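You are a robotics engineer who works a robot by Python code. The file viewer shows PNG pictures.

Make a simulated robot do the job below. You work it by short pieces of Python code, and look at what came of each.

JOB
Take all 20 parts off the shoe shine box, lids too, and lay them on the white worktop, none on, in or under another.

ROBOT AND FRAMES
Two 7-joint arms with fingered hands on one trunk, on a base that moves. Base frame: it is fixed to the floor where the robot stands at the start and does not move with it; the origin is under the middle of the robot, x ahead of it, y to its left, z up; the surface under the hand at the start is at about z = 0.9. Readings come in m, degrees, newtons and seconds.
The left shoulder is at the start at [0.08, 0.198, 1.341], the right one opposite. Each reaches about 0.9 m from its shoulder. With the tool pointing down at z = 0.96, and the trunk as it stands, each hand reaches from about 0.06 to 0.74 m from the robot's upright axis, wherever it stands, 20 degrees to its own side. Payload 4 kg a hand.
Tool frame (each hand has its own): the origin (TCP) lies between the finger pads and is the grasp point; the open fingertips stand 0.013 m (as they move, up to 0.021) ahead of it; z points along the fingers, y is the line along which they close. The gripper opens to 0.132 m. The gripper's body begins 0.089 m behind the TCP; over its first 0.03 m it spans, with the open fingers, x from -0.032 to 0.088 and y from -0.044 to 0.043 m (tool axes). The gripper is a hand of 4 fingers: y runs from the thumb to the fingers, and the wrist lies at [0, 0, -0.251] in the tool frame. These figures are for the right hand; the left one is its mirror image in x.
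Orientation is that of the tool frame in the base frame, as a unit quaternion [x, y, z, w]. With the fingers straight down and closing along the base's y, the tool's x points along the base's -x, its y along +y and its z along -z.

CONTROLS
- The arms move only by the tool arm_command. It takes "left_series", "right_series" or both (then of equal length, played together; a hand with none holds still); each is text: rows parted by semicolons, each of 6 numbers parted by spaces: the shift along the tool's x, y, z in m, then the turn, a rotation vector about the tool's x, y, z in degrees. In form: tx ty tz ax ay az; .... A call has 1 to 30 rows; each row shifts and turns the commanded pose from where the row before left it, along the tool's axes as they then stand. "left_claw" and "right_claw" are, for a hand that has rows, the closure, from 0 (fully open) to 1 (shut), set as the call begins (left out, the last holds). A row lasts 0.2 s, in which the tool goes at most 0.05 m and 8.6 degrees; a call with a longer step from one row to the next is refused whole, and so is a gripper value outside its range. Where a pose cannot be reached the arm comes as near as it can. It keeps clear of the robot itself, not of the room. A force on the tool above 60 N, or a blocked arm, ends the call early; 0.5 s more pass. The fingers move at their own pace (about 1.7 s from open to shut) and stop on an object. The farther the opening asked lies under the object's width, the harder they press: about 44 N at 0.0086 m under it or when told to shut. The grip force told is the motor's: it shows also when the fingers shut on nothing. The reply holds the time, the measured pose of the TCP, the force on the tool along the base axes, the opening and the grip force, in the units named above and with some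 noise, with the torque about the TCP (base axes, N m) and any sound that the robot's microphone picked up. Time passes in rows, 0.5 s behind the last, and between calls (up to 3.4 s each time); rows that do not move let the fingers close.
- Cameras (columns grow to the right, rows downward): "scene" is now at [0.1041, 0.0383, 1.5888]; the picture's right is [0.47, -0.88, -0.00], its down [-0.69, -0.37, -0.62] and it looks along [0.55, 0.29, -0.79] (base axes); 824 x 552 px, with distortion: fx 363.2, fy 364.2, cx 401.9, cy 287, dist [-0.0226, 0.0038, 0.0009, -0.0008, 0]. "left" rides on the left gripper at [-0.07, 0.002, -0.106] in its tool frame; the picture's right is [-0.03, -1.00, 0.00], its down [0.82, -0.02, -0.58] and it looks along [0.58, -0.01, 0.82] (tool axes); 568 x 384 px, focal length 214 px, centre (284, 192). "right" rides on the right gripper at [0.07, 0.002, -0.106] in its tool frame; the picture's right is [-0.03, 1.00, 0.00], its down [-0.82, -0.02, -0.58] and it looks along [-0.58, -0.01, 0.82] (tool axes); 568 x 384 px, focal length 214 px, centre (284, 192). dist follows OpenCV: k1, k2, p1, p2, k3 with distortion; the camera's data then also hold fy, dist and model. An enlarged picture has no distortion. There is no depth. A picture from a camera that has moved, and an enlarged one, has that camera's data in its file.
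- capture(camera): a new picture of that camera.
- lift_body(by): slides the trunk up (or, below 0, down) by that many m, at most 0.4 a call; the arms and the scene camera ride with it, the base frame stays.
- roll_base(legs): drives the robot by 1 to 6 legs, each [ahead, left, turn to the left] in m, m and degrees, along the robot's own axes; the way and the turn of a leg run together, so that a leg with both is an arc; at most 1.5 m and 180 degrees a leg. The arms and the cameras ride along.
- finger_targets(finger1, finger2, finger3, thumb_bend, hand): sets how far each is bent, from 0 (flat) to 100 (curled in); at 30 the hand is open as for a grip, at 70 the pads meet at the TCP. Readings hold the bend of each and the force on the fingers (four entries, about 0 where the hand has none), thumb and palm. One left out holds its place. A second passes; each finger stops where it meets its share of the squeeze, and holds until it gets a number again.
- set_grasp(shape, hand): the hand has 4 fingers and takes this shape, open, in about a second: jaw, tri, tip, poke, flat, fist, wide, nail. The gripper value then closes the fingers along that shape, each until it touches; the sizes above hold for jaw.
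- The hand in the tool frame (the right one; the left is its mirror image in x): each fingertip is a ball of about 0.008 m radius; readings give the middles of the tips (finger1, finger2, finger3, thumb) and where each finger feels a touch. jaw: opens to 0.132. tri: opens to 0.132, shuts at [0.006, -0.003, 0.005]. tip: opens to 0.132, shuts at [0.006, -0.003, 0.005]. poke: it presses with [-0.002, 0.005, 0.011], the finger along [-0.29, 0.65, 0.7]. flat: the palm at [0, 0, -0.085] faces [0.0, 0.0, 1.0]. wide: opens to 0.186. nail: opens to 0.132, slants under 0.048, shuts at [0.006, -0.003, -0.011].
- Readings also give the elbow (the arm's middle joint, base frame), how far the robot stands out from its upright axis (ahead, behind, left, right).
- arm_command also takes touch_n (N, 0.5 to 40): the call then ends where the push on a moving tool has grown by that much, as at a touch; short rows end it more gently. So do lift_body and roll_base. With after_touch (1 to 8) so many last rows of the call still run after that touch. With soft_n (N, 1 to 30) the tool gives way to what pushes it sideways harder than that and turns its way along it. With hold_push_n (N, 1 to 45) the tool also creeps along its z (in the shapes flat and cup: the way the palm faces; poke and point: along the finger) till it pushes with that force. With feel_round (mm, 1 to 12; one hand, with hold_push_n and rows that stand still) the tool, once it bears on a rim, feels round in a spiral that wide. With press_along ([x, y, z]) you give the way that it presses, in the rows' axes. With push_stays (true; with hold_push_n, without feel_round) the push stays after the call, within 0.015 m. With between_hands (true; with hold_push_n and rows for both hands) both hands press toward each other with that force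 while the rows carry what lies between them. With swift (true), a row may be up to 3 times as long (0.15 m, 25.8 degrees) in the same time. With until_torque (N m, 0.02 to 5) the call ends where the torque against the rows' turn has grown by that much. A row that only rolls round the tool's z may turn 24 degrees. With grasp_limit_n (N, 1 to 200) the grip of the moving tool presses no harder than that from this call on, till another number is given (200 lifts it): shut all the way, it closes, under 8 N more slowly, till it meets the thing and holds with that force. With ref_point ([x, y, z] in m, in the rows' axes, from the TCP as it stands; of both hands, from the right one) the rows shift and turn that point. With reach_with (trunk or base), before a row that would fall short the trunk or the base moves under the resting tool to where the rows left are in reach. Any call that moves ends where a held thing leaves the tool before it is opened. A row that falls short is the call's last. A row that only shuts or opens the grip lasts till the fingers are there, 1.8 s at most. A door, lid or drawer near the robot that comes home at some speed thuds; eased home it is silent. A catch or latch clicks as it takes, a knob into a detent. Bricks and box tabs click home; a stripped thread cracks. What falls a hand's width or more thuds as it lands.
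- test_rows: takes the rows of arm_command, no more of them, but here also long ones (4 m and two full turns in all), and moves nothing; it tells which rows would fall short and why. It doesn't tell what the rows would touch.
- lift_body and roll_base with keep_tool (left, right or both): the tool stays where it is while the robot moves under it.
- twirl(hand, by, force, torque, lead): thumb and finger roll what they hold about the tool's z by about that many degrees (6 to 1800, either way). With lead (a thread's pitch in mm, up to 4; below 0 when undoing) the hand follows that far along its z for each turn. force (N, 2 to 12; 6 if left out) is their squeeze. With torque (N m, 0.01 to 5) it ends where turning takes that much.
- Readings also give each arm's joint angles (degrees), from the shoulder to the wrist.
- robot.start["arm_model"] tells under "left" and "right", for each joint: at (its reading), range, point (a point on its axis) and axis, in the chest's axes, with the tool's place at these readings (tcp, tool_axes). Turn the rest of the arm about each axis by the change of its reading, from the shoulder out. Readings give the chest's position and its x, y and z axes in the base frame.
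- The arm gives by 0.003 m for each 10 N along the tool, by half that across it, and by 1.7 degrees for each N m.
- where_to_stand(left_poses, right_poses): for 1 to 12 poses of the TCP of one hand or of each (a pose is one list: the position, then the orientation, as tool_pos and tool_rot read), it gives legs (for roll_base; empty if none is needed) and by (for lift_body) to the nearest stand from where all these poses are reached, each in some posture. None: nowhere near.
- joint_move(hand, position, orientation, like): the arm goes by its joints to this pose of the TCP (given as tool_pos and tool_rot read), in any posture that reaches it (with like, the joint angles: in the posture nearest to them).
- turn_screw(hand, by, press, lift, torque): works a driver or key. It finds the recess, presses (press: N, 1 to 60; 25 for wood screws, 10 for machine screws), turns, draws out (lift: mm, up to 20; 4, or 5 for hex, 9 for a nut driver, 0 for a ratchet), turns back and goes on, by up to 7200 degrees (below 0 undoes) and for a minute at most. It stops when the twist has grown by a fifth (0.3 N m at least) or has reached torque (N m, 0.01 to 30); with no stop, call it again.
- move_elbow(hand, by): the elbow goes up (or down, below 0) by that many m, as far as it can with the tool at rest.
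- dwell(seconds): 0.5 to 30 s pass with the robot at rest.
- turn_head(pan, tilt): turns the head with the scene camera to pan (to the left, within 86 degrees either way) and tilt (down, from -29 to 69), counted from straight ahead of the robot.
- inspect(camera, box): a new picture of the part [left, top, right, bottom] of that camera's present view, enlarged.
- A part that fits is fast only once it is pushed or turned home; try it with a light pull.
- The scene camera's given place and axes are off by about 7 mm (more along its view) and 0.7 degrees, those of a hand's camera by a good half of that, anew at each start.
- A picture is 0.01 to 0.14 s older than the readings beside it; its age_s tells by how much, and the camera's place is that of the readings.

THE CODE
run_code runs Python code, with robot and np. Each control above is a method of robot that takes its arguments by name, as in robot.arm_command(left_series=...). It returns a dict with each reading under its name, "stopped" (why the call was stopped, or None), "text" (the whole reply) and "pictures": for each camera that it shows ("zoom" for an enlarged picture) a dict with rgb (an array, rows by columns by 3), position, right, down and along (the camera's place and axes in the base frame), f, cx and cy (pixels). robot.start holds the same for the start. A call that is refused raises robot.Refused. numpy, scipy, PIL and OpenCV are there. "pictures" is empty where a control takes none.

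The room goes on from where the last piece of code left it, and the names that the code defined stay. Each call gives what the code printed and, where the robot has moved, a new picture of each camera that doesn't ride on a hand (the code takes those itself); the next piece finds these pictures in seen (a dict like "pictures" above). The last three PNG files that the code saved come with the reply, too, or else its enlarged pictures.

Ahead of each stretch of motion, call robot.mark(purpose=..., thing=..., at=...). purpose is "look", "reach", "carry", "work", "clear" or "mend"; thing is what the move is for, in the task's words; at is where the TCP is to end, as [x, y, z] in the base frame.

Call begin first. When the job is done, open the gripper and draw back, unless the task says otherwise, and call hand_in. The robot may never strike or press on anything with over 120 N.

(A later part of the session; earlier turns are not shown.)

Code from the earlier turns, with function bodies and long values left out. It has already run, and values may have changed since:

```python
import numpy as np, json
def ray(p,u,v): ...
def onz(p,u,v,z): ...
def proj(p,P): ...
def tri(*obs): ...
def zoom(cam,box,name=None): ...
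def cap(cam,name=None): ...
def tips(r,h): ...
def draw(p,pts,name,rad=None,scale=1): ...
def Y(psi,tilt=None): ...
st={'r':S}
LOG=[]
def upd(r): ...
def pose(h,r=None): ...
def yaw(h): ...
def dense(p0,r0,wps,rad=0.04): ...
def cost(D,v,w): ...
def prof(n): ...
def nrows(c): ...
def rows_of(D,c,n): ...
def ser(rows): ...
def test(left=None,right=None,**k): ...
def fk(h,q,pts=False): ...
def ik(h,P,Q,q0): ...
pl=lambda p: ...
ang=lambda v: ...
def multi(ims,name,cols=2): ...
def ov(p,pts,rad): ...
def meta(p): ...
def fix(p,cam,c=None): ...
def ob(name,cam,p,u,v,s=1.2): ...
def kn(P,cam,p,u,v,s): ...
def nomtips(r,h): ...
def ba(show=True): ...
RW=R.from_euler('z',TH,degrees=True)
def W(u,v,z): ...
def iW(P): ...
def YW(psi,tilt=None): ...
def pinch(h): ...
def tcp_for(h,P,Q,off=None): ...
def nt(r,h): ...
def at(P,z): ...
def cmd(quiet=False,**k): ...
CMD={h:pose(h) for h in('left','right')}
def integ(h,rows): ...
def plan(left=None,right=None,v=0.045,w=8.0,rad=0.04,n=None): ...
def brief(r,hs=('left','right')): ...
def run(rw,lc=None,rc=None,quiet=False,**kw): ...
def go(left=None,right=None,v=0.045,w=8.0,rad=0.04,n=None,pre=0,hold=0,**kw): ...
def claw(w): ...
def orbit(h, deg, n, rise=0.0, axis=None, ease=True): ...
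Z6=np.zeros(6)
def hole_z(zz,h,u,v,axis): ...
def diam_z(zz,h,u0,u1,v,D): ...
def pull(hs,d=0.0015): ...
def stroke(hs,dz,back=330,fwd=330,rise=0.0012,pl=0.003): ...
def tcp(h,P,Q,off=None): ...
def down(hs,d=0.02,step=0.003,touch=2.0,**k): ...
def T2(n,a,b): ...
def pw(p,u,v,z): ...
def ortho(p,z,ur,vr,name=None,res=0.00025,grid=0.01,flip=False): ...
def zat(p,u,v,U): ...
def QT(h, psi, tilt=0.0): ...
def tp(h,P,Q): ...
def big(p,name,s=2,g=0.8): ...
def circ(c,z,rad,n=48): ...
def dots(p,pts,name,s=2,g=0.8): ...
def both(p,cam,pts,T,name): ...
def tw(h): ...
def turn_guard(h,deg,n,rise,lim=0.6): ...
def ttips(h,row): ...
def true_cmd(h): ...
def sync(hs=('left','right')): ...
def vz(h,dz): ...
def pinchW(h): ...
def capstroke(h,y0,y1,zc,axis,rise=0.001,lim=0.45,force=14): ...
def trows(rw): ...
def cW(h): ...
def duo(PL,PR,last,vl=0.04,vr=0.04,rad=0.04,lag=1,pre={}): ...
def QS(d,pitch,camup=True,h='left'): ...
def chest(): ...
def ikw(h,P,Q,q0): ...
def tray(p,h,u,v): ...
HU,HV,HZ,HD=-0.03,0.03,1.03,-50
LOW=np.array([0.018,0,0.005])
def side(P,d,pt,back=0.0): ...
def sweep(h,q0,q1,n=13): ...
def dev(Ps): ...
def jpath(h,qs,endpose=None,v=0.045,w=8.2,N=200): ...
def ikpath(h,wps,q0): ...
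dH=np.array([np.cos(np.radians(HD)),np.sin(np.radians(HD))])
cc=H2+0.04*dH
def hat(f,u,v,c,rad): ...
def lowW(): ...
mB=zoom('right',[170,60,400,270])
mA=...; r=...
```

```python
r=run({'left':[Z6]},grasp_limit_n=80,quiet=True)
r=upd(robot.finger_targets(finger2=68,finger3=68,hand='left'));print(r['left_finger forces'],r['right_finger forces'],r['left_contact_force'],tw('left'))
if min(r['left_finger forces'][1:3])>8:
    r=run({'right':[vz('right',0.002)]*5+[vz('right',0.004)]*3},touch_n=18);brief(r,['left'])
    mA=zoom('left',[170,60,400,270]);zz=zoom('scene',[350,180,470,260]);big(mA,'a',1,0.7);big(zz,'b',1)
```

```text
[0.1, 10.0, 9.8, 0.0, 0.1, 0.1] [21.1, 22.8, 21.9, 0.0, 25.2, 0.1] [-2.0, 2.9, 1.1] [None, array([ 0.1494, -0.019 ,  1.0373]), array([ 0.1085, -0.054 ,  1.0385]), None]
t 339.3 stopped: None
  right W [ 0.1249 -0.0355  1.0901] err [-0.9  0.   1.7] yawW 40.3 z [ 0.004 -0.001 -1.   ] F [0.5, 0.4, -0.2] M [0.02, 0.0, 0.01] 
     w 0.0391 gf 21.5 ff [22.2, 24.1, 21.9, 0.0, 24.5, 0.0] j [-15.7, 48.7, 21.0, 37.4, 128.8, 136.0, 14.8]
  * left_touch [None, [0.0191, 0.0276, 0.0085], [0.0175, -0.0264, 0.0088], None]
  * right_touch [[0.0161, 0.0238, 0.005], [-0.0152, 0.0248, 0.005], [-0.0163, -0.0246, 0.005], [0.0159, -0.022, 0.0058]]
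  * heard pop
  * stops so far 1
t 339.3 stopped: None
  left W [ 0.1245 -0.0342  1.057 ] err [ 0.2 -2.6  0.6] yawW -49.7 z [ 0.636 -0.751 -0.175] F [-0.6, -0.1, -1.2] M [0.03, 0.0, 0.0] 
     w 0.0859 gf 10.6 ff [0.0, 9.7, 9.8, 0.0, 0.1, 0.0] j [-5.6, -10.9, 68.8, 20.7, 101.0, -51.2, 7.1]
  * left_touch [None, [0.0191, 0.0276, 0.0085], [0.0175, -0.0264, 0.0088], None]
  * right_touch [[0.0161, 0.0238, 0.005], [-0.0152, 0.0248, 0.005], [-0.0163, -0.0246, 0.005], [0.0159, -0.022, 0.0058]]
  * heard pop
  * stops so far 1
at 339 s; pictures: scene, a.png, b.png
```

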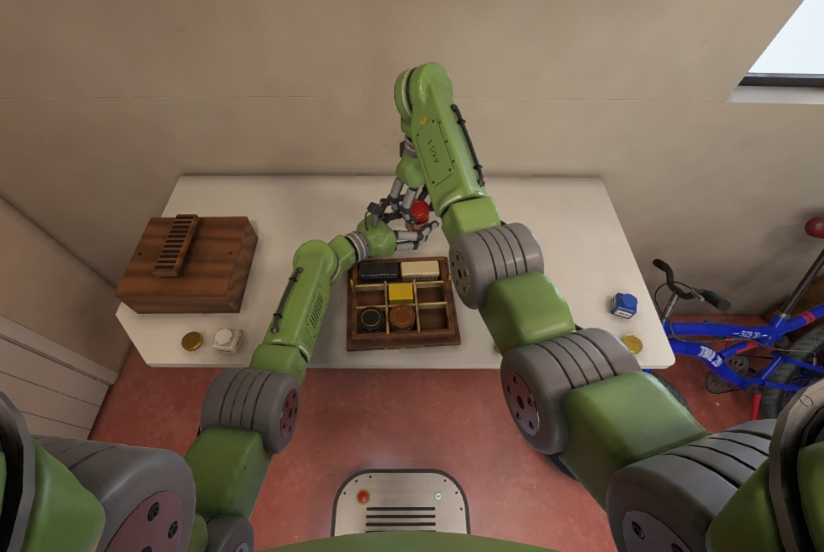

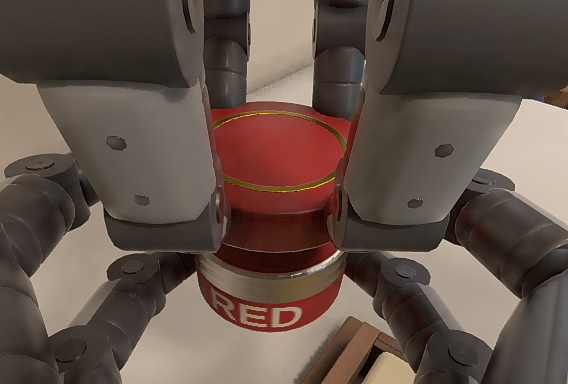

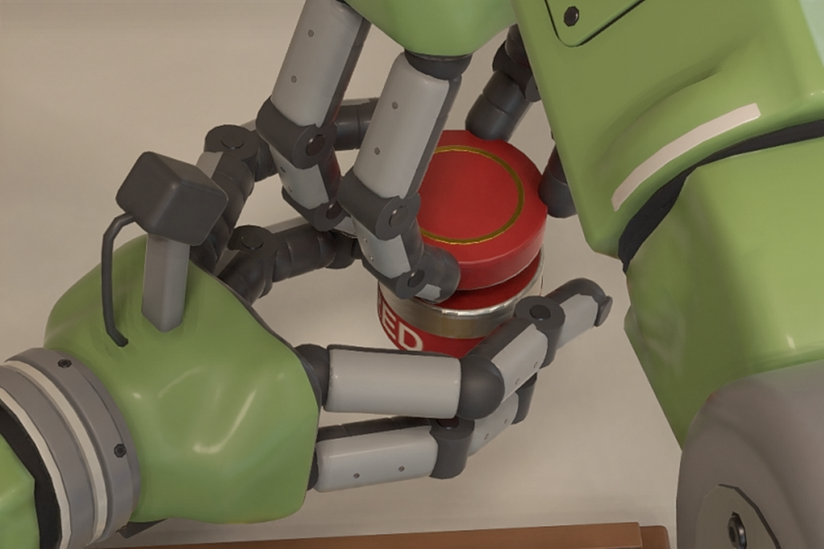

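```python
def sideP(P,d,pt,back=0.0,rad=None):
    x=side(P,d,pt,back);return x+(rad,) if rad else x
def lid_and_tin(Tpos,Lpos,cc):
    c=iW(CMD['right'][0])
    PR=[(W(c[0],c[1],1.125),YW(HD+90),0.02),(W(0.06,-0.2,1.11),YW(60),0.08),(W(Lpos[0],Lpos[1],1.0),YW(90),0.05),(W(Lpos[0],Lpos[1],0.924),YW(90))]
    PL=[sideP(W(*cc,1.0375),HD,10,0.055,0.025),sideP(W(Tpos[0]-0.03,Tpos[1]-0.05,1.03),-32,16,0,0.06),sideP(W(*Tpos,0.975),-25,22,0,0.025),sideP(W(*Tpos,0.926),-25,22)]
    return duo(PL,PR,None,vl=0.03,vr=0.04,pre={'right':1}),PL,PR
T1=np.array([0.21,0.21])
rw,PL,PR=lid_and_tin(T1,(-0.11,-0.44),cc)
ikpath('left',PL,st['r']['left_joint angles'])
if trows(rw):
    robot.mark(purpose='carry',thing='red tin and its lid',at=list(PL[-1][0]))
    r=run(rw);print(lowW())
    mA=cap('left');big(mA,'a',1,0.8);zz=zoom('scene',[210,190,390,310],'b')
```

```text
[ 0.125 -0.032  1.056] [ -5. -10.  68.  20. 101. -52.   7.] 0.0
[ 0.102 -0.006  1.062] [ -2. -18.  74.  24. 101. -56.   9.] 0.0
[0.12  0.058 1.06 ] [  4. -19.  76.  23.  98. -56.  12.] 0.0
[0.179 0.157 1.043] [ 11.  -6.  68.  16.  92. -50.  13.] 0.0
[0.201 0.193 1.012] [ 13.   3.  60.  12.  88. -46.  13.] 0.0
[0.212 0.209 0.977] [ 13.  10.  50.  11.  89. -42.   8.] 0.0
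[0.212 0.209 0.945] [ 13.  16.  38.  13.  95. -42.   1.] 0.0
18 every row is in reach
t 342.9 stopped: stopped in row 16 (right hand): the held thing left the tool; the commanded pose is now the measured one
  left W [0.2132 0.209  0.9463] err [1.3 0.1 1.7] yawW -25.0 z [ 0.84  -0.39  -0.377] F [0.5, 0.7, -0.2] M [0.02, 0.0, -0.02] 
     w 0.0859 gf 9.8 ff [0.0, 9.6, 9.6, 0.0, 0.0, 0.0] j [13.5, 16.3, 35.9, 15.9, 93.3, -41.9, 3.1]
  right W [-0.0844 -0.4048  1.0135] err [19.3 39.  89.5] yawW 85.7 z [ 0.001 -0.002 -1.   ] F [-0.4, -0.1, 0.4] M [0.01, 0.0, -0.03] 
     w 0.0105 gf 21.7 ff [0.0, 0.0, 0.0, 0.0, 0.0, 0.0] j [29.5, -15.9, 75.5, 47.8, 128.6, 136.7, -76.3]
  * left_touch [None, [0.0192, 0.0287, 0.009], [0.0175, -0.0257, 0.0088], None]
  * heard thud
  * stops so far 1
  * stopped in row 16 (right hand) the held thing left the tool; the commanded pose is now the measured one
[0.2113 0.21   0.9277]
at 343 s; pictures: scene, a.png, b.png
```

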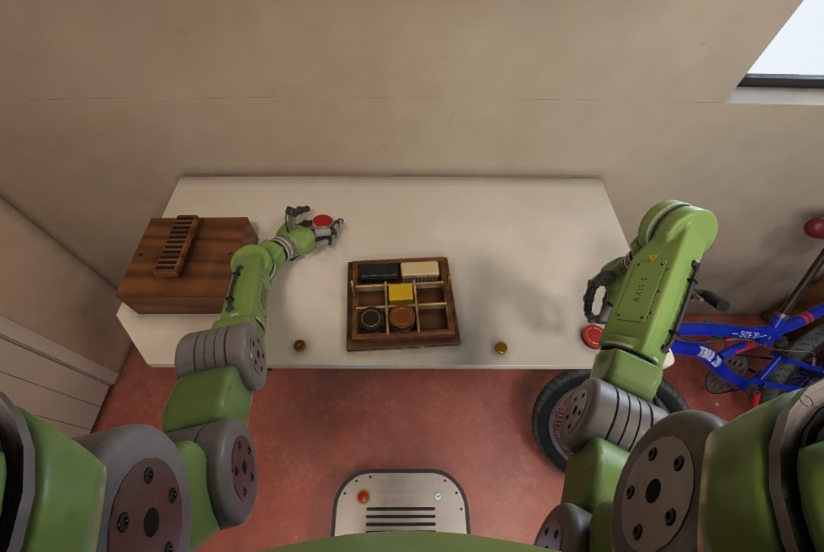

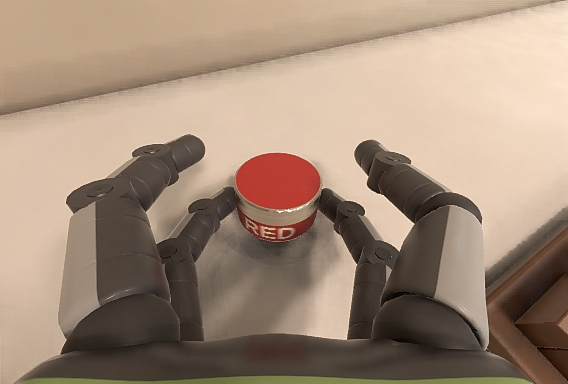

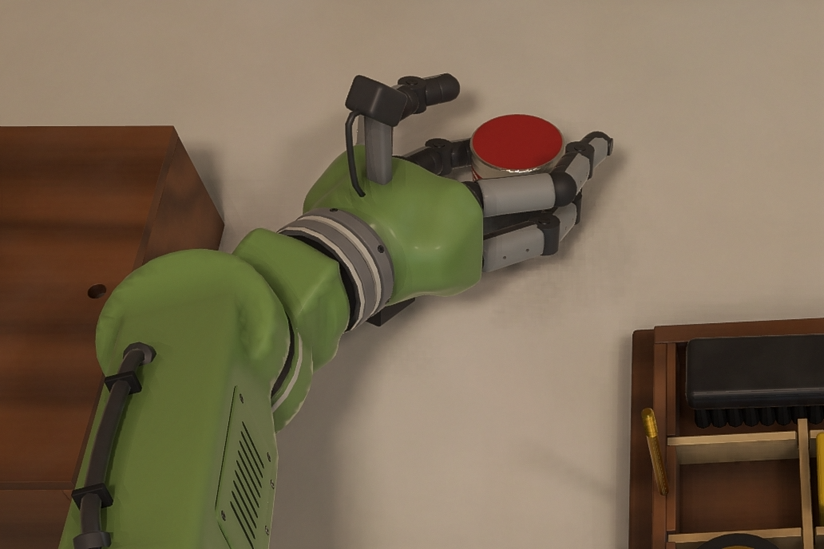

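```python
pr=cap('right');big(pr,'a',2,0.9);zz=zoom('scene',[540,280,680,375],'b')
for l in LOG[-4:]: print(l['right_finger forces'],l.get('right_touch'),l['right_fingertips'])
```

```text
[21.8, 21.8, 20.9, 0.0, 23.1, 0.1] [[0.0155, 0.0234, 0.0055], [-0.0157, 0.0246, 0.0054], [-0.0161, -0.0251, 0.005], [0.0171, -0.0218, 0.0059]] [[0.0184, 0.0285, 0.0054], [-0.0186, 0.0291, 0.0048], [-0.0171, -0.0269, 0.0044], [0.0197, -0.0263, 0.005]]
[21.1, 22.8, 21.9, 0.0, 25.2, 0.1] [[0.0157, 0.024, 0.0047], [-0.0159, 0.0247, 0.0058], [-0.0158, -0.0238, 0.0053], [0.0154, -0.0216, 0.0054]] [[0.0179, 0.0267, 0.005], [-0.0186, 0.0291, 0.0048], [-0.0184, -0.0288, 0.005], [0.0197, -0.0263, 0.005]]
[22.2, 24.1, 21.9, 0.0, 24.5, 0.0] [[0.0161, 0.0238, 0.005], [-0.0152, 0.0248, 0.005], [-0.0163, -0.0246, 0.005], [0.0159, -0.022, 0.0058]] [[0.0179, 0.0267, 0.005], [-0.0186, 0.0291, 0.0048], [-0.018, -0.0272, 0.0048], [0.0197, -0.0263, 0.005]]
[0.0, 0.0, 0.0, 0.0, 0.0, 0.0] None [[0.0181, 0.0033, 0.0003], [-0.0184, 0.0063, -0.0004], [-0.018, -0.0045, -0.0001], [0.0172, -0.0058, 0.0022]]
at 343 s; pictures: a.png, b.png
```

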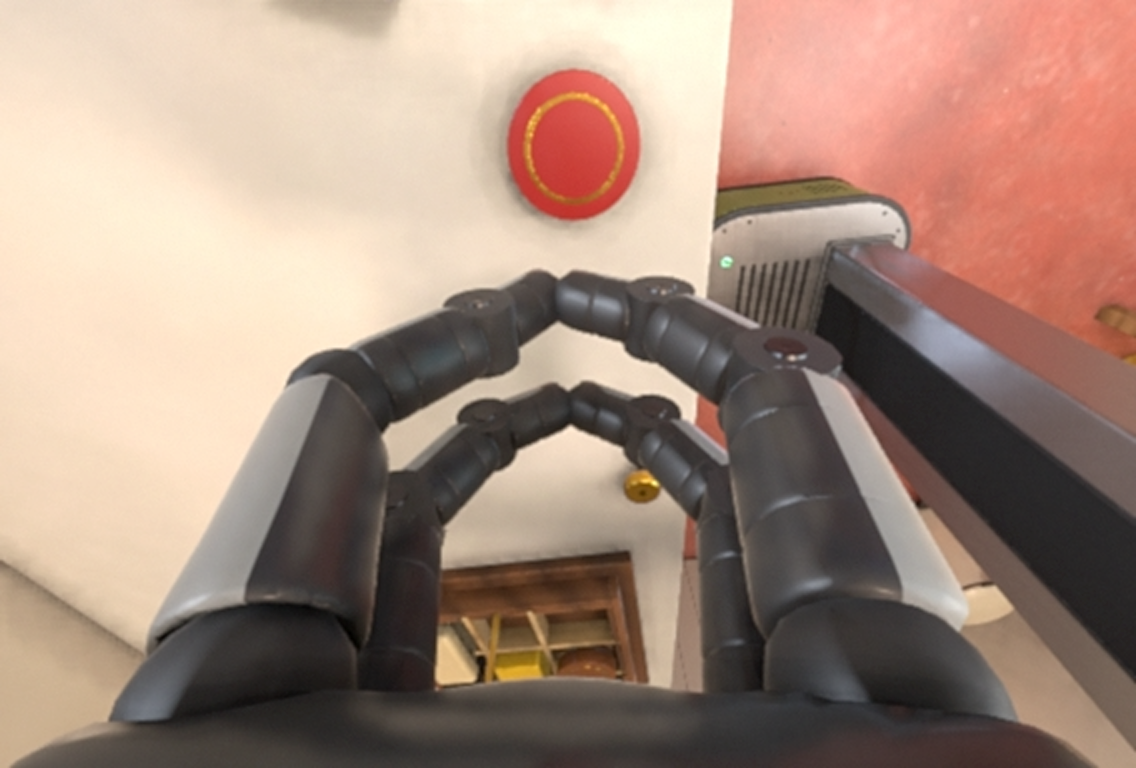

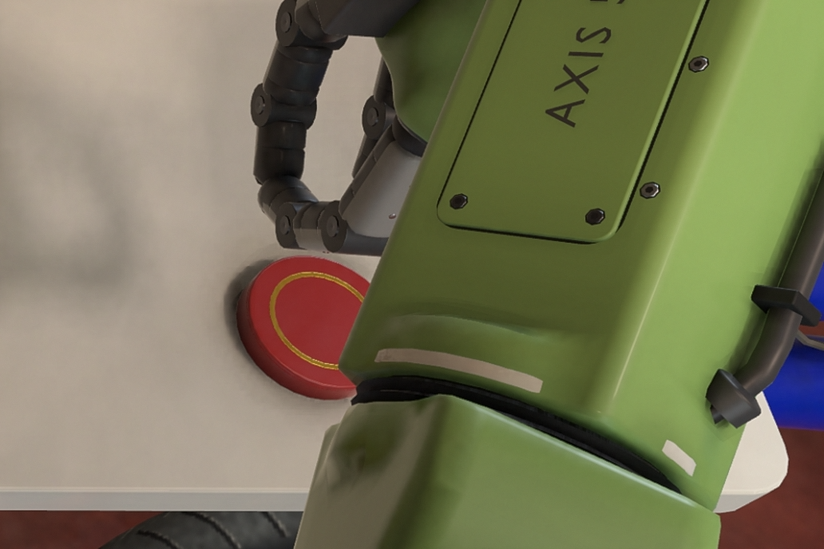

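```python
robot.mark(purpose='carry',thing='red tin',at=list(side(W(*T1,0.911),-25,22)[0]))
r=down(['left'],0.02,touch=3.5,quiet=True);print(lowW(),tw('left'))
mA=zoom('left',[184,110,384,270]);big(mA,'a',1,0.8)
k0=zoom('scene',[335,265,470,355]);k0f=fix(k0,'scene')
ortho(k0f,0.9455,(-0.12,0.11),(-0.125,0.125),'b',res=0.00025);
```

```text
t 345.4 stopped: stopped in row 7 (left hand): the force on the tool changed by as much as was asked; the commanded pose now lies on the row's line, as far along as the tool got
  left W [0.2133 0.2083 0.9297] err [ 1.3 -1.1  2.9] yawW -25.0 z [ 0.84  -0.39  -0.378] F [0.5, 0.6, 0.4] M [-0.03, -0.01, 0.01] 
     w 0.0859 gf 8.9 ff [0.1, 9.1, 8.6, 0.0, 0.0, 0.0] j [13.5, 20.8, 27.9, 16.8, 96.9, -41.6, -1.5]
  * left_touch [None, [0.0183, 0.0278, 0.01], [0.0178, -0.0248, 0.0093], None]
  * stops so far 1
  * stopped in row 7 (left hand) the force on the tool changed by as much as was asked; the commanded pose now lies on the row's line, as far along as the tool got
[0.2113 0.2093 0.9111] [None, array([0.2272, 0.2326, 0.909 ]), array([0.2046, 0.1851, 0.9096]), None]
at 345 s; pictures: scene, a.png, b.png
```

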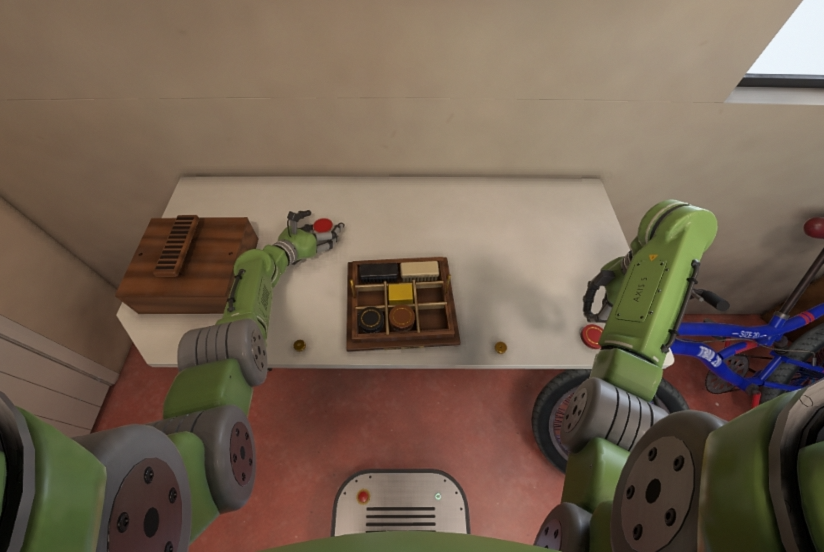

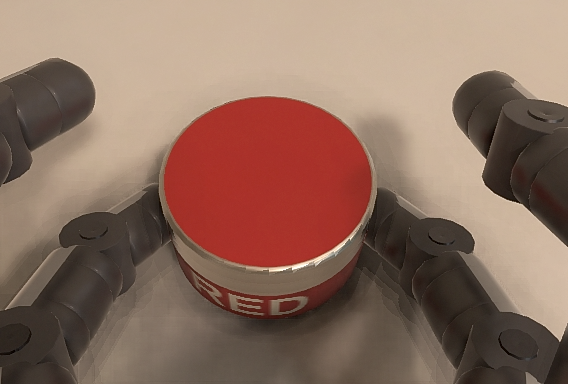

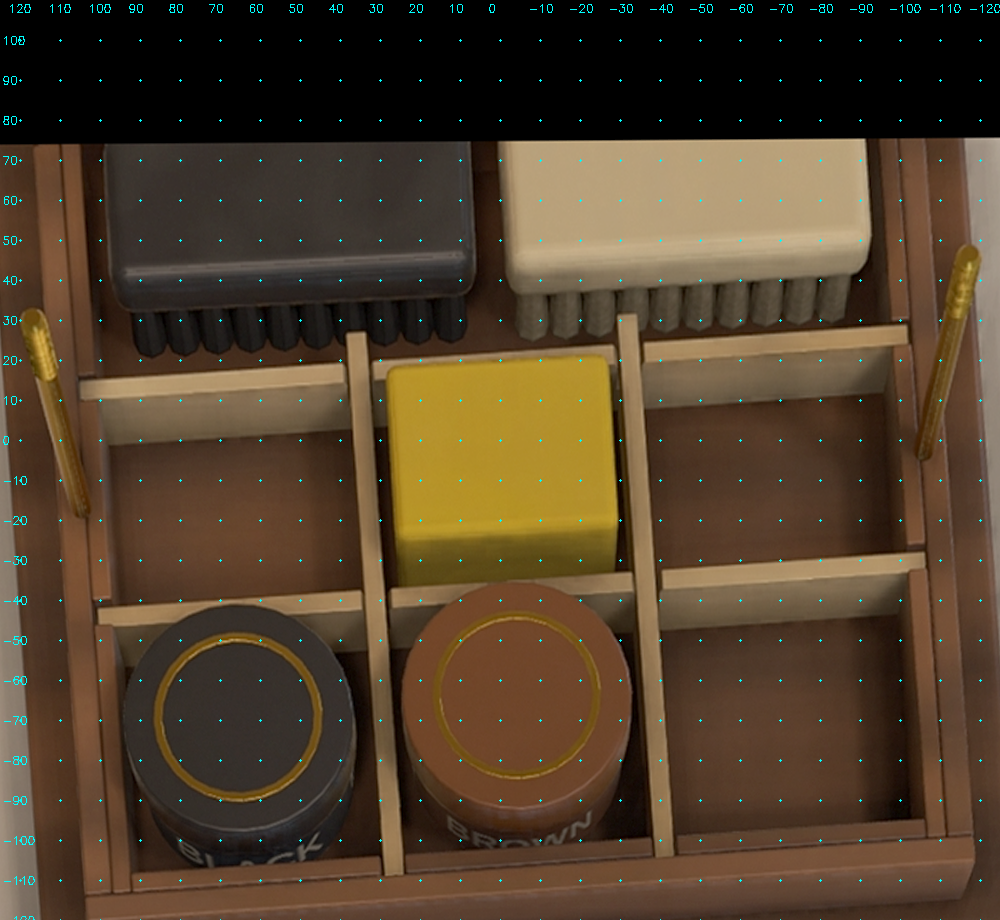

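```python
BLK=np.array([-0.0686,0.0653])
def clear_left(T): return [sideP(W(*T,0.915),-25,22,0.06,0.03),sideP(W(T[0]-0.05,T[1]-0.01,1.02),-30,16)]
PR=[(W(-0.08,-0.25,1.045),YW(86)),(W(*BLK,1.045),YW(86),0.05),(W(*BLK,0.957),YW(86))]
rw=duo(clear_left(T1),PR,None,vl=0.03,vr=0.042,pre={'left':2})
if trows(rw):
    robot.mark(purpose='reach',thing='black tin',at=list(W(*BLK,0.951)))
    r=run(rw,lc=claw(0.085),rc=claw(0.060))
    m2=zoom('right',[170,70,400,250]);both(m2,'right',circ(BLK,0.9475,0.0205),tips(r,'right'),'a')
```

```text
15 every row is in reach
t 349.5 stopped: None
  left W [0.1604 0.1986 1.0376] err [ 0.5 -1.3 -1.1] yawW -30.2 z [ 0.83  -0.483 -0.279] F [0.0, -0.5, -0.5] M [0.03, 0.01, -0.03] 
     w 0.0869 gf 0.1 ff [0.0, 0.1, 0.0, 0.0, 0.0, 0.1] j [16.8, -9.0, 62.9, 27.2, 90.7, -54.5, 17.3]
  right W [-0.0672  0.0632  0.9637] err [ 1.8 -1.8  6.7] yawW 86.3 z [-0.007  0.002 -1.   ] F [0.1, -0.7, -0.7] M [-0.04, 0.0, 0.03] 
     w 0.0595 gf 0.1 ff [0.0, 0.0, 0.1, 0.0, 0.1, 0.0] j [-33.8, 4.3, 44.8, 54.5, 132.9, 130.5, -9.2]
  * stops so far 1
at 350 s; pictures: scene, a.png
```

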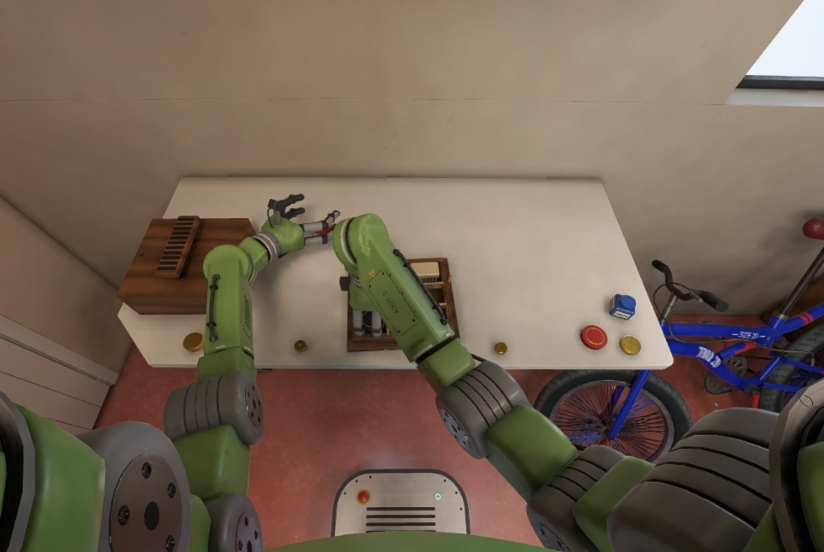

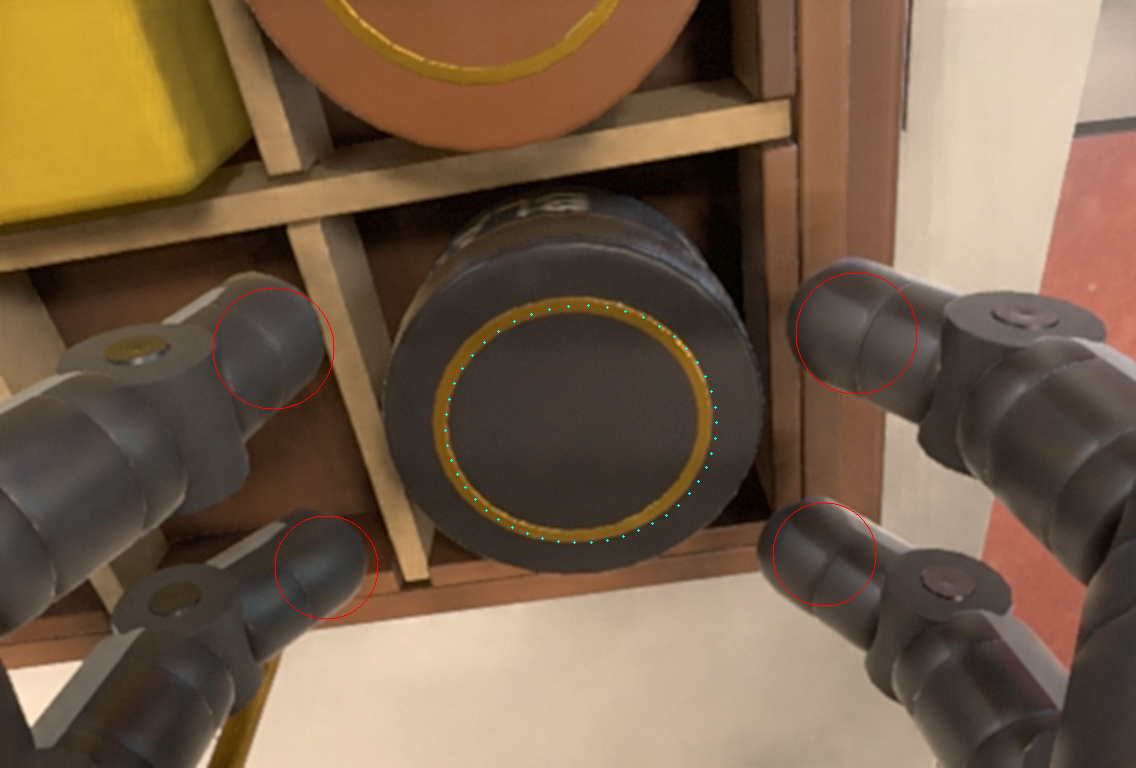

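```python
sync();print(iW(CMD['right'][0]),iW(CMD['left'][0]))
def shiftW(h,d): return np.r_[CMD[h][1].inv().apply(RW.apply(d)),0,0,0]
m=iW(pose('right')[0])
r=run({'right':[shiftW('right',[-0.002,0.001,-0.004]),vz('right',0.955-m[2]+0.004)]+[vz('right',-0.0015)]*6},touch_n=2,quiet=True);print(tw('right'))
r=run({'right':[Z6]*5},rc=1,grasp_limit_n=10);print(tw('right'))
m2=zoom('right',[170,70,400,250]);big(m2,'a',1)
```

```text
[-0.0684  0.0657  0.9614] [0.1608 0.1993 1.039 ]
t 351.1 stopped: stopped in row 5 (right hand): the force on the tool changed by as much as was asked; the commanded pose now lies on the row's line, as far along as the tool got
  right W [-0.0675  0.0662  0.9505] err [ 3.  -0.1  6.8] yawW 86.3 z [-0.007  0.002 -1.   ] F [0.4, -0.5, -0.5] M [0.02, 0.01, 0.0] 
     w 0.0595 gf 0.0 ff [0.0, 0.0, 0.1, 0.0, 0.1, 0.1] j [-34.2, 4.7, 42.7, 54.7, 134.6, 127.9, -7.1]
  * stops so far 1
  * stopped in row 5 (right hand) the force on the tool changed by as much as was asked; the commanded pose now lies on the row's line, as far along as the tool got
[]
t 353.1 stopped: None
  right W [-0.0676  0.0663  0.9506] err [2.7 0.2 0.2] yawW 86.1 z [-0.007  0.002 -1.   ] F [0.2, 0.0, -0.6] M [0.02, -0.02, -0.01] 
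     w 0.0417 gf 9.6 ff [8.5, 8.6, 8.5, 0.0, 8.2, 0.0] j [-34.2, 4.7, 42.7, 54.6, 134.6, 128.0, -7.1]
  * left_mean force [-0.02, -0.01, 0.19]
  * right_mean force [-0.04, 0.15, 0.19]
  * right_touch [[0.016, 0.0243, 0.0057], [-0.0153, 0.0248, 0.0054], [-0.0161, -0.0228, 0.0045], [0.0151, -0.0231, 0.0046]]
  * stops so far 1
[array([-0.093,  0.052,  0.945]), array([-0.0914,  0.0833,  0.9454]), array([-0.0438,  0.0808,  0.946 ]), array([-0.0457,  0.0497,  0.9458])]
at 353 s; pictures: scene, a.png
```

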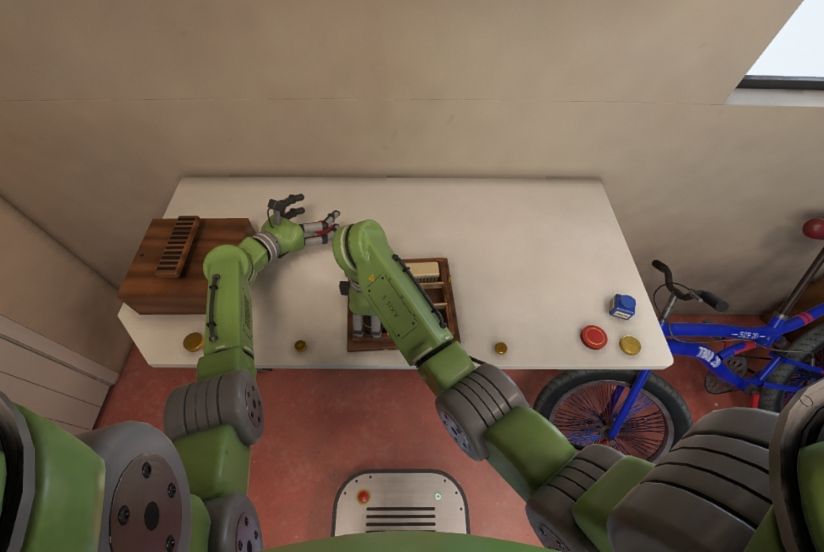

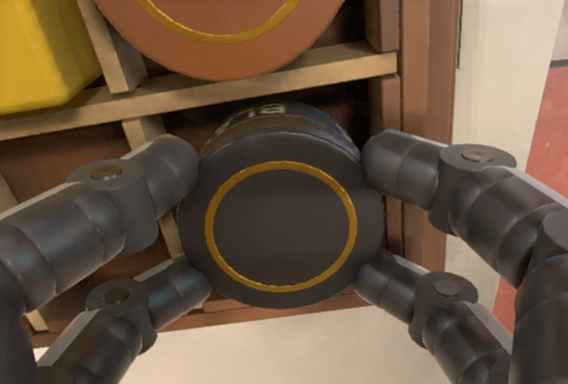

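```python
def to_meet(y0):
    c=iW(CMD['right'][0])
    PR=[(W(c[0],c[1],0.975),YW(y0),0.001)]
    r1=plan(None,PR,v=0.01)[0]['right']
    keep=CMD['right'];integ('right',r1)
    PR=[(W(c[0],c[1],1.05),YW(y0),0.03),(W(0.04,0.0,1.068),YW((y0+HD+90)/2)),(W(*cc,HZ+0.0364),YW(HD+90))]
    r2=plan(None,PR,v=0.028)[0]['right'];CMD['right']=keep
    rl=plan([sideP(W(*cc,1.039),HD,10,0.11)],None,v=0.03)[0]['left']
    rr=r1+r2
    return {'right':rr,'left':[Z6]*(len(rr)+3-len(rl))+rl}
rw=to_meet(86)
if trows(rw):
    robot.mark(purpose='carry',thing='black tin',at=list(W(*cc,HZ+0.0364)))
    r=run(rw)
    mA=zoom('left',[235,95,325,165]);f=fix(mA,'left');big(mA,'a',2,0.6)
    u0=proj(f,W(*cc,1.04))[0];print(2*u0,lowW())
    print([(2*v,round(hat(f,u0,v,cc,0.028),4)) for v in range(180,380,15)])
```

```text
19 every row is in reach
t 357.4 stopped: None
  right W [ 0.1248 -0.0357  1.0691] err [-0.9 -0.2  2.7] yawW 40.1 z [-0.002 -0.001 -1.   ] F [0.8, 0.2, -0.8] M [0.03, 0.0, -0.03] 
     w 0.0423 gf 10.0 ff [9.7, 9.7, 10.1, 0.1, 9.4, 0.1] j [-15.5, 48.0, 19.8, 35.4, 133.3, 129.7, 19.2]
  left W [0.053  0.049  1.0747] err [-2.  -0.1 -2. ] yawW -50.0 z [ 0.633 -0.753 -0.178] F [-0.8, 0.9, 0.2] M [0.03, 0.01, -0.01] 
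     w 0.0869 gf 0.1 ff [0.1, 0.1, 0.0, 0.0, 0.1, 0.0] j [6.8, -31.5, 73.3, 43.0, 99.5, -66.8, 18.5]
  * right_touch [[0.0159, 0.0238, 0.0059], [-0.0156, 0.0253, 0.0044], [-0.0155, -0.0241, 0.0053], [0.0146, -0.024, 0.0041]]
  * stops so far 1
544.9714618135218 [0.054  0.0476 1.0561]
[(360, np.float64(1.0655)), (390, np.float64(1.0628)), (420, np.float64(1.0601)), (450, np.float64(1.0573)), (480, np.float64(1.0544)), (510, np.float64(1.0515)), (540, np.float64(1.0485)), (570, np.float64(1.0455)), (600, np.float64(1.0423)), (630, np.float64(1.0392)), (660, np.float64(1.0359)), (690, np.float64(1.0326)), (720, np.float64(1.0292)), (750, np.float64(1.0257))]
at 357 s; pictures: scene, a.png
```

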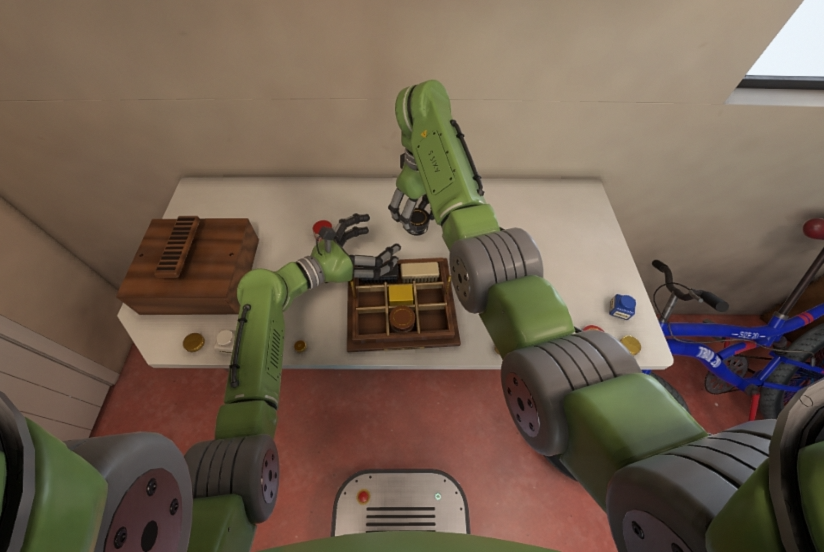

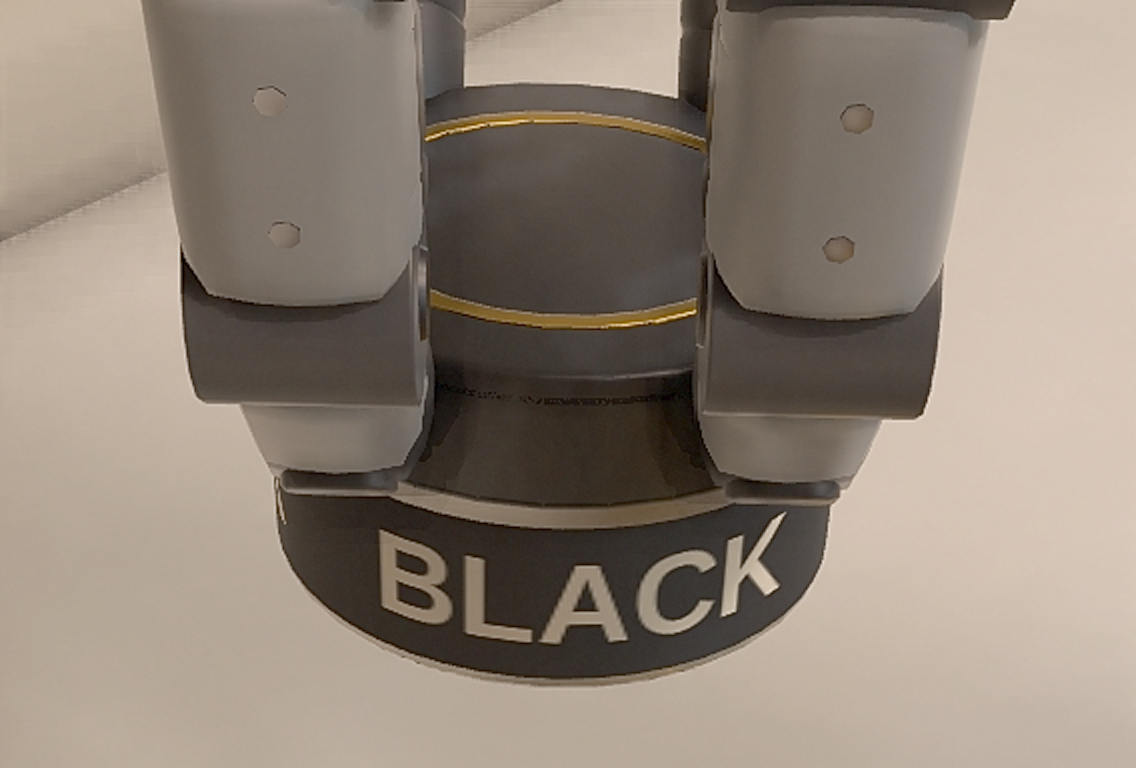

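```python
def take_body(zb):
    robot.mark(purpose='reach',thing='body of the tin',at=list(side(W(*cc,zb),HD,10)[0]))
    r=go(left=[side(W(*cc,zb),HD,10,0.06),side(W(*cc,zb-0.0005),HD,10,0.002)],v=0.02,quiet=True)
    t=iW(pose('right')[0]);m=lowW();e=np.r_[t[:2]-0.002*dH-m[:2],zb-m[2]];print('off',e)
    if np.abs(e).max()>0.002: r=run({'left':[shiftW('left',e)]},quiet=True)
    r=upd(robot.finger_targets(finger2=68,finger3=68,hand='left'));print(r['left_finger forces'],r['left_contact_force'],tw('left'),iW(pose('right')[0]))
    return r
r=take_body(1.042)
mB=zoom('right',[170,60,400,270]);big(mB,'a',1,0.7)
```

```text
off [-0.      0.0016  0.0005]
[0.0, 9.5, 9.0, 0.1, 0.1, 0.0] [-1.8, 2.6, 0.7] [None, array([ 0.1462, -0.0204,  1.043 ]), array([ 0.1063, -0.0542,  1.0429]), None] [ 0.1249 -0.0372  1.0684]
at 360 s; pictures: scene, a.png
```

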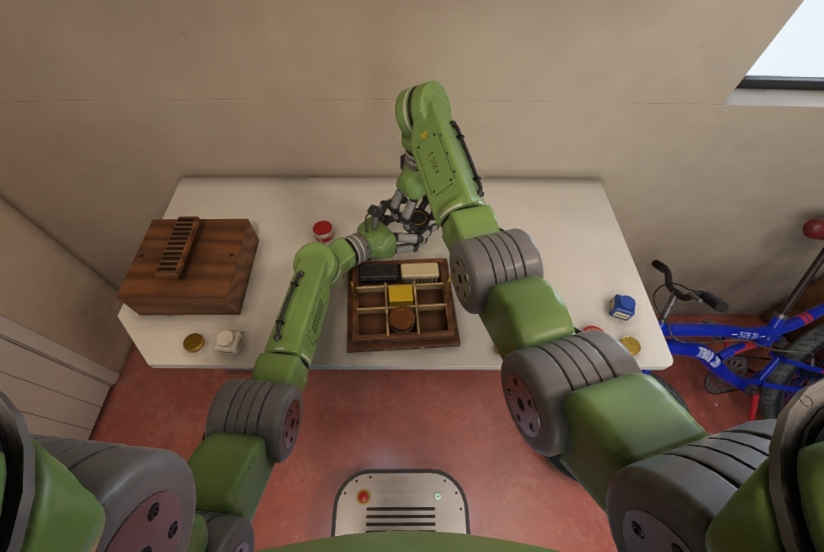

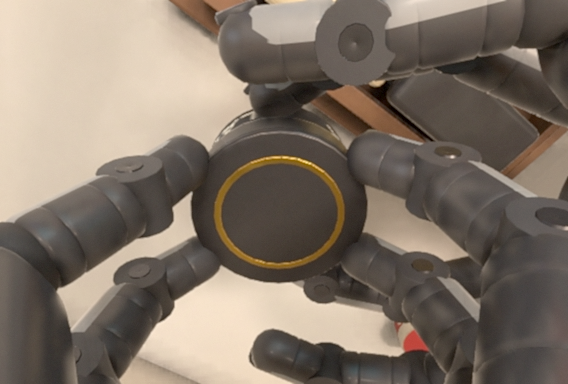

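```python
def regrip_pull(name):
    robot.mark(purpose='work',thing='pull the lid off the %s tin'%name,at=list(CMD['right'][0]+[0,0,0.02]))
    z0_=pose('right')[0][2]
    r=run({'right':[Z6,vz('right',-0.004),Z6]},rc=claw(0.054),quiet=True);dz=pose('right')[0][2]-z0_;print('went',round(dz,4),r['left_finger forces'],r['right_contact_force'])
    r=run({'right':[vz('right',-0.004-dz if abs(dz+0.004)>0.0012 else 0)]+[Z6]*3},rc=1,grasp_limit_n=11,quiet=True);print(round(pose('right')[0][2]-z0_,4),r['right_finger forces'],tw('right'))
    mA=zoom('left',[170,60,400,270])
    if min(np.array(r['right_finger forces'])[[0,1,2,4]])<5: return r
    r=run({'right':[vz('right',0.002)]*5+[vz('right',0.004)]*4},touch_n=18);brief(r,['left'])
    zz=zoom('scene',[350,180,470,260]);mB=zoom('left',[170,60,400,270]);multi([(255*(x['rgb']/255.)**.7).astype(np.uint8) for x in(mA,mB)],'a');big(zz,'b',1)
    return r
r=regrip_pull('black')
```

```text
went -0.0041 [0.0, 9.3, 9.1, 0.0, 0.0, 0.0] [0.4, 0.4, 0.0]
-0.0041 [9.6, 8.7, 10.0, 0.0, 8.7, 0.0] [array([ 0.0975, -0.03  ,  1.06  ]), array([ 0.1205, -0.0077,  1.0605]), array([ 0.153 , -0.0458,  1.0588]), array([ 0.1278, -0.0654,  1.0597])]
t 366.2 stopped: None
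  right W [ 0.1247 -0.0351  1.088 ] err [-1.1  0.3 -0.4] yawW 40.1 z [-0.002 -0.001 -1.   ] F [-0.4, 0.6, 0.0] M [-0.01, -0.03, 0.0] 
     w 0.0431 gf 10.7 ff [10.1, 9.0, 9.7, 0.1, 8.7, 0.1] j [-15.4, 48.6, 21.8, 34.6, 131.3, 132.7, 17.2]
  * left_touch [None, [0.0179, 0.028, 0.009], [0.0185, -0.0247, 0.01], None]
  * right_touch [[0.0166, 0.0235, 0.0036], [-0.0156, 0.0246, 0.0035], [-0.0164, -0.0255, 0.005], [0.0162, -0.0242, 0.005]]
  * heard pop
  * stops so far 1
t 366.2 stopped: None
  left W [ 0.1217 -0.035   1.0618] err [-1.2 -2.5  1.4] yawW -50.1 z [ 0.631 -0.755 -0.179] F [-0.2, -0.6, -1.0] M [0.0, -0.02, 0.0] 
     w 0.0867 gf 9.6 ff [0.0, 9.2, 9.3, 0.0, 0.0, 0.0] j [-5.7, -10.5, 61.3, 31.0, 97.5, -51.5, 12.1]
  * left_touch [None, [0.0179, 0.028, 0.009], [0.0185, -0.0247, 0.01], None]
  * right_touch [[0.0166, 0.0235, 0.0036], [-0.0156, 0.0246, 0.0035], [-0.0164, -0.0255, 0.005], [0.0162, -0.0242, 0.005]]
  * heard pop
  * stops so far 1
at 366 s; pictures: scene, a.png, b.png
```

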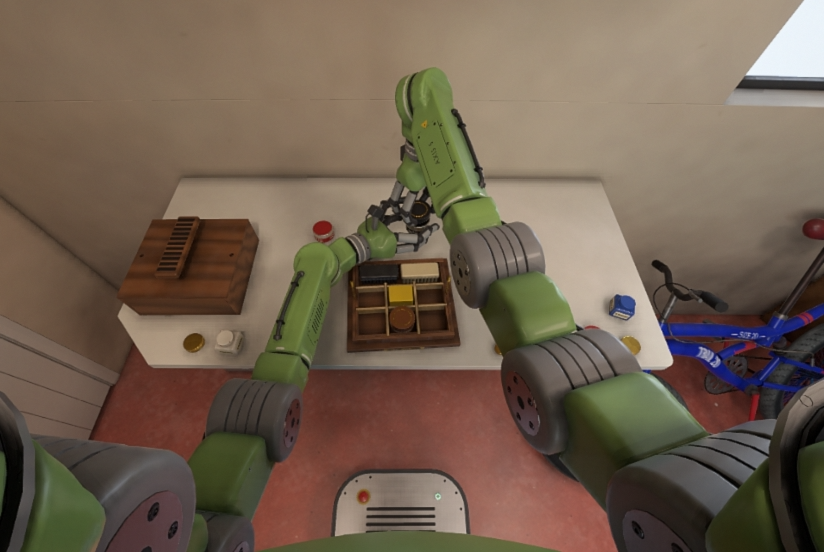

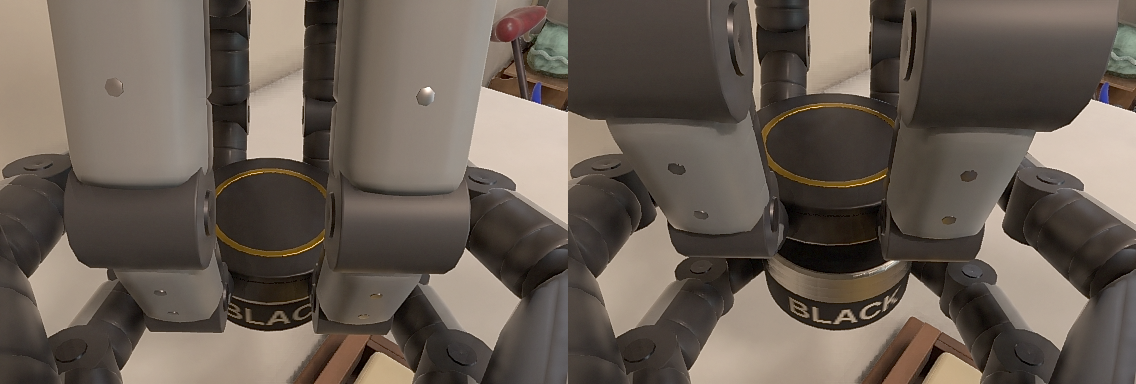

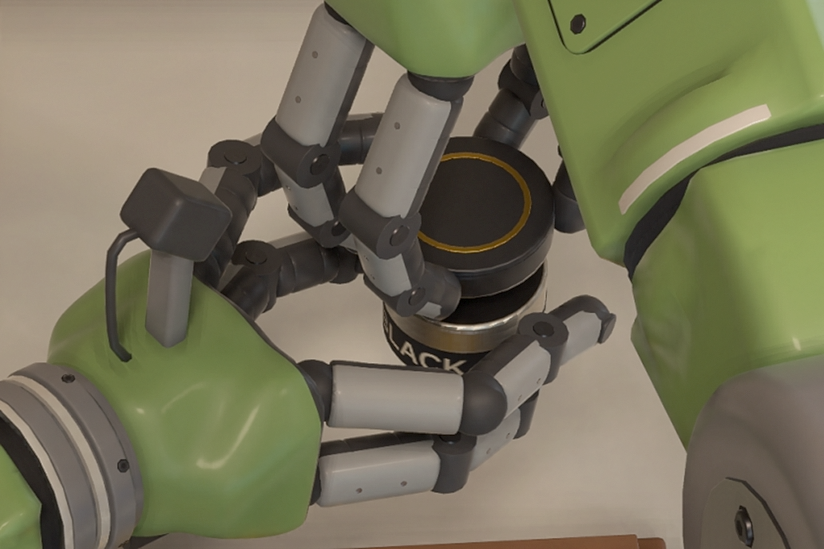

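```python
def lid_and_tin(Tpos,Lpos,d=-25):
    c=iW(CMD['right'][0]);zb=iW(CMD['left'][0]+CMD['left'][1].apply(LOW))[2]
    PR=[(W(c[0],c[1],1.125),YW(HD+90),0.02),(W(0.06,-0.2,1.10),YW(60),0.08),(W(Lpos[0],Lpos[1],0.99),YW(90),0.05),(W(Lpos[0],Lpos[1],0.924),YW(90))]
    PL=[sideP(W(*cc,zb-0.002),HD,10,0.055,0.025),sideP(W(Tpos[0]-0.01,Tpos[1]-0.04,1.035),d-6,16,0,0.05),sideP(W(*Tpos,0.975),d,22,0,0.025),sideP(W(*Tpos,0.926),d,22)]
    return duo(PL,PR,None,vl=0.03,vr=0.038,pre={'left':1}),PL,PR
T2=np.array([0.128,0.222])
rw,PL,PR=lid_and_tin(T2,(0.0,-0.44))
ikpath('left',PL,st['r']['left_joint angles'])
if trows(rw):
    robot.mark(purpose='carry',thing='black tin and its lid',at=list(PL[-1][0]))
    r=run(rw);print(lowW())
    if not r['stopped']:
        r=down(['right'],0.016,touch=2.5,quiet=True)
        r=down(['left'],0.02,touch=3.5,quiet=True);print(lowW())
    multi([zoom('left',[184,110,384,270])['rgb'],zoom('right',[170,70,400,250])['rgb']],'a')
```

```text
[ 0.123 -0.033  1.06 ] [ -5.  -9.  60.  30.  98. -52.  11.] 0.0
[ 0.101 -0.006  1.065] [ -2. -17.  65.  34.  98. -56.  14.] 0.0
[0.099 0.065 1.063] [  6. -23.  69.  37.  95. -58.  17.] 0.0
[0.118 0.178 1.047] [ 16. -22.  70.  35.  90. -55.  20.] 0.0
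[0.126 0.208 1.014] [ 18. -18.  67.  31.  85. -52.  20.] 0.0
[0.13  0.221 0.977] [ 18. -13.  61.  28.  86. -49.  16.] 0.0
[0.13  0.221 0.945] [ 18.  -8.  53.  27.  90. -48.   9.] 0.0
16 every row is in reach
t 370.6 stopped: None
  left W [0.1288 0.2202 0.9449] err [-0.9 -1.1  0.3] yawW -25.0 z [ 0.84  -0.392 -0.375] F [1.2, -0.5, -1.1] M [0.01, -0.01, 0.02] 
     w 0.0867 gf 9.0 ff [0.0, 9.1, 9.2, 0.0, 0.1, 0.0] j [18.3, -8.8, 51.3, 29.8, 89.4, -48.1, 10.2]
  right W [-0.001  -0.4391  0.9249] err [-1.1  0.7  0.9] yawW 90.0 z [ 0.     0.003 -1.   ] F [-0.1, -0.4, -0.2] M [0.03, -0.01, -0.01] 
     w 0.0431 gf 11.1 ff [10.1, 9.6, 10.4, 0.0, 9.7, 0.0] j [28.2, 15.0, 41.4, 34.6, 144.3, 110.7, -63.5]
  * left_touch [None, [0.0178, 0.0277, 0.0098], [0.0177, -0.0254, 0.0105], None]
  * right_touch [[0.016, 0.0225, 0.0048], [-0.014, 0.0243, 0.0036], [-0.0162, -0.0244, 0.0047], [0.0162, -0.023, 0.0053]]
  * stops so far 1
[0.1269 0.2211 0.9263]
t 372.3 stopped: stopped in row 6 (right hand): the force on the tool changed by as much as was asked; the commanded pose now lies on the row's line, as far along as the tool got
  right W [ 0.002  -0.4411  0.9136] err [ 2.1 -0.7  5.6] yawW 90.0 z [ 0.     0.003 -1.   ] F [0.1, 0.4, 0.0] M [0.0, -0.02, 0.02] 
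     w 0.043 gf 11.0 ff [10.6, 10.1, 11.6, 0.0, 9.7, 0.0] j [28.3, 16.6, 39.0, 33.9, 145.4, 108.6, -62.5]
  * left_touch [None, [0.0183, 0.0278, 0.0088], [0.0187, -0.0246, 0.0097], None]
  * right_touch [[0.0158, 0.0232, 0.0039], [-0.0151, 0.0243, 0.0039], [-0.0157, -0.0238, 0.0044], [0.0154, -0.0243, 0.005]]
  * stops so far 1
  * stopped in row 6 (right hand) the force on the tool changed by as much as was asked; the commanded pose now lies on the row's line, as far along as the tool got
t 374.6 stopped: stopped in row 7 (left hand): the force on the tool changed by as much as was asked; the commanded pose now lies on the row's line, as far along as the tool got
  left W [0.1295 0.2207 0.9303] err [-0.3 -0.5  5.7] yawW -25.2 z [ 0.839 -0.395 -0.374] F [-0.7, 0.3, -0.2] M [-0.01, -0.02, 0.01] 
     w 0.0867 gf 8.9 ff [0.0, 9.4, 9.5, 0.0, 0.0, 0.0] j [18.3, -6.0, 47.2, 29.1, 91.6, -47.7, 7.1]
  * left_touch [None, [0.019, 0.0279, 0.0086], [0.0179, -0.025, 0.01], None]
  * right_touch [[0.0156, 0.0236, 0.0038], [-0.0147, 0.0246, 0.0042], [-0.0163, -0.024, 0.0046], [0.0149, -0.0237, 0.0048]]
  * stops so far 1
  * stopped in row 7 (left hand) the force on the tool changed by as much as was asked; the commanded pose now lies on the row's line, as far along as the tool got
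[0.1276 0.2216 0.9117]
at 375 s; pictures: scene, a.png
```

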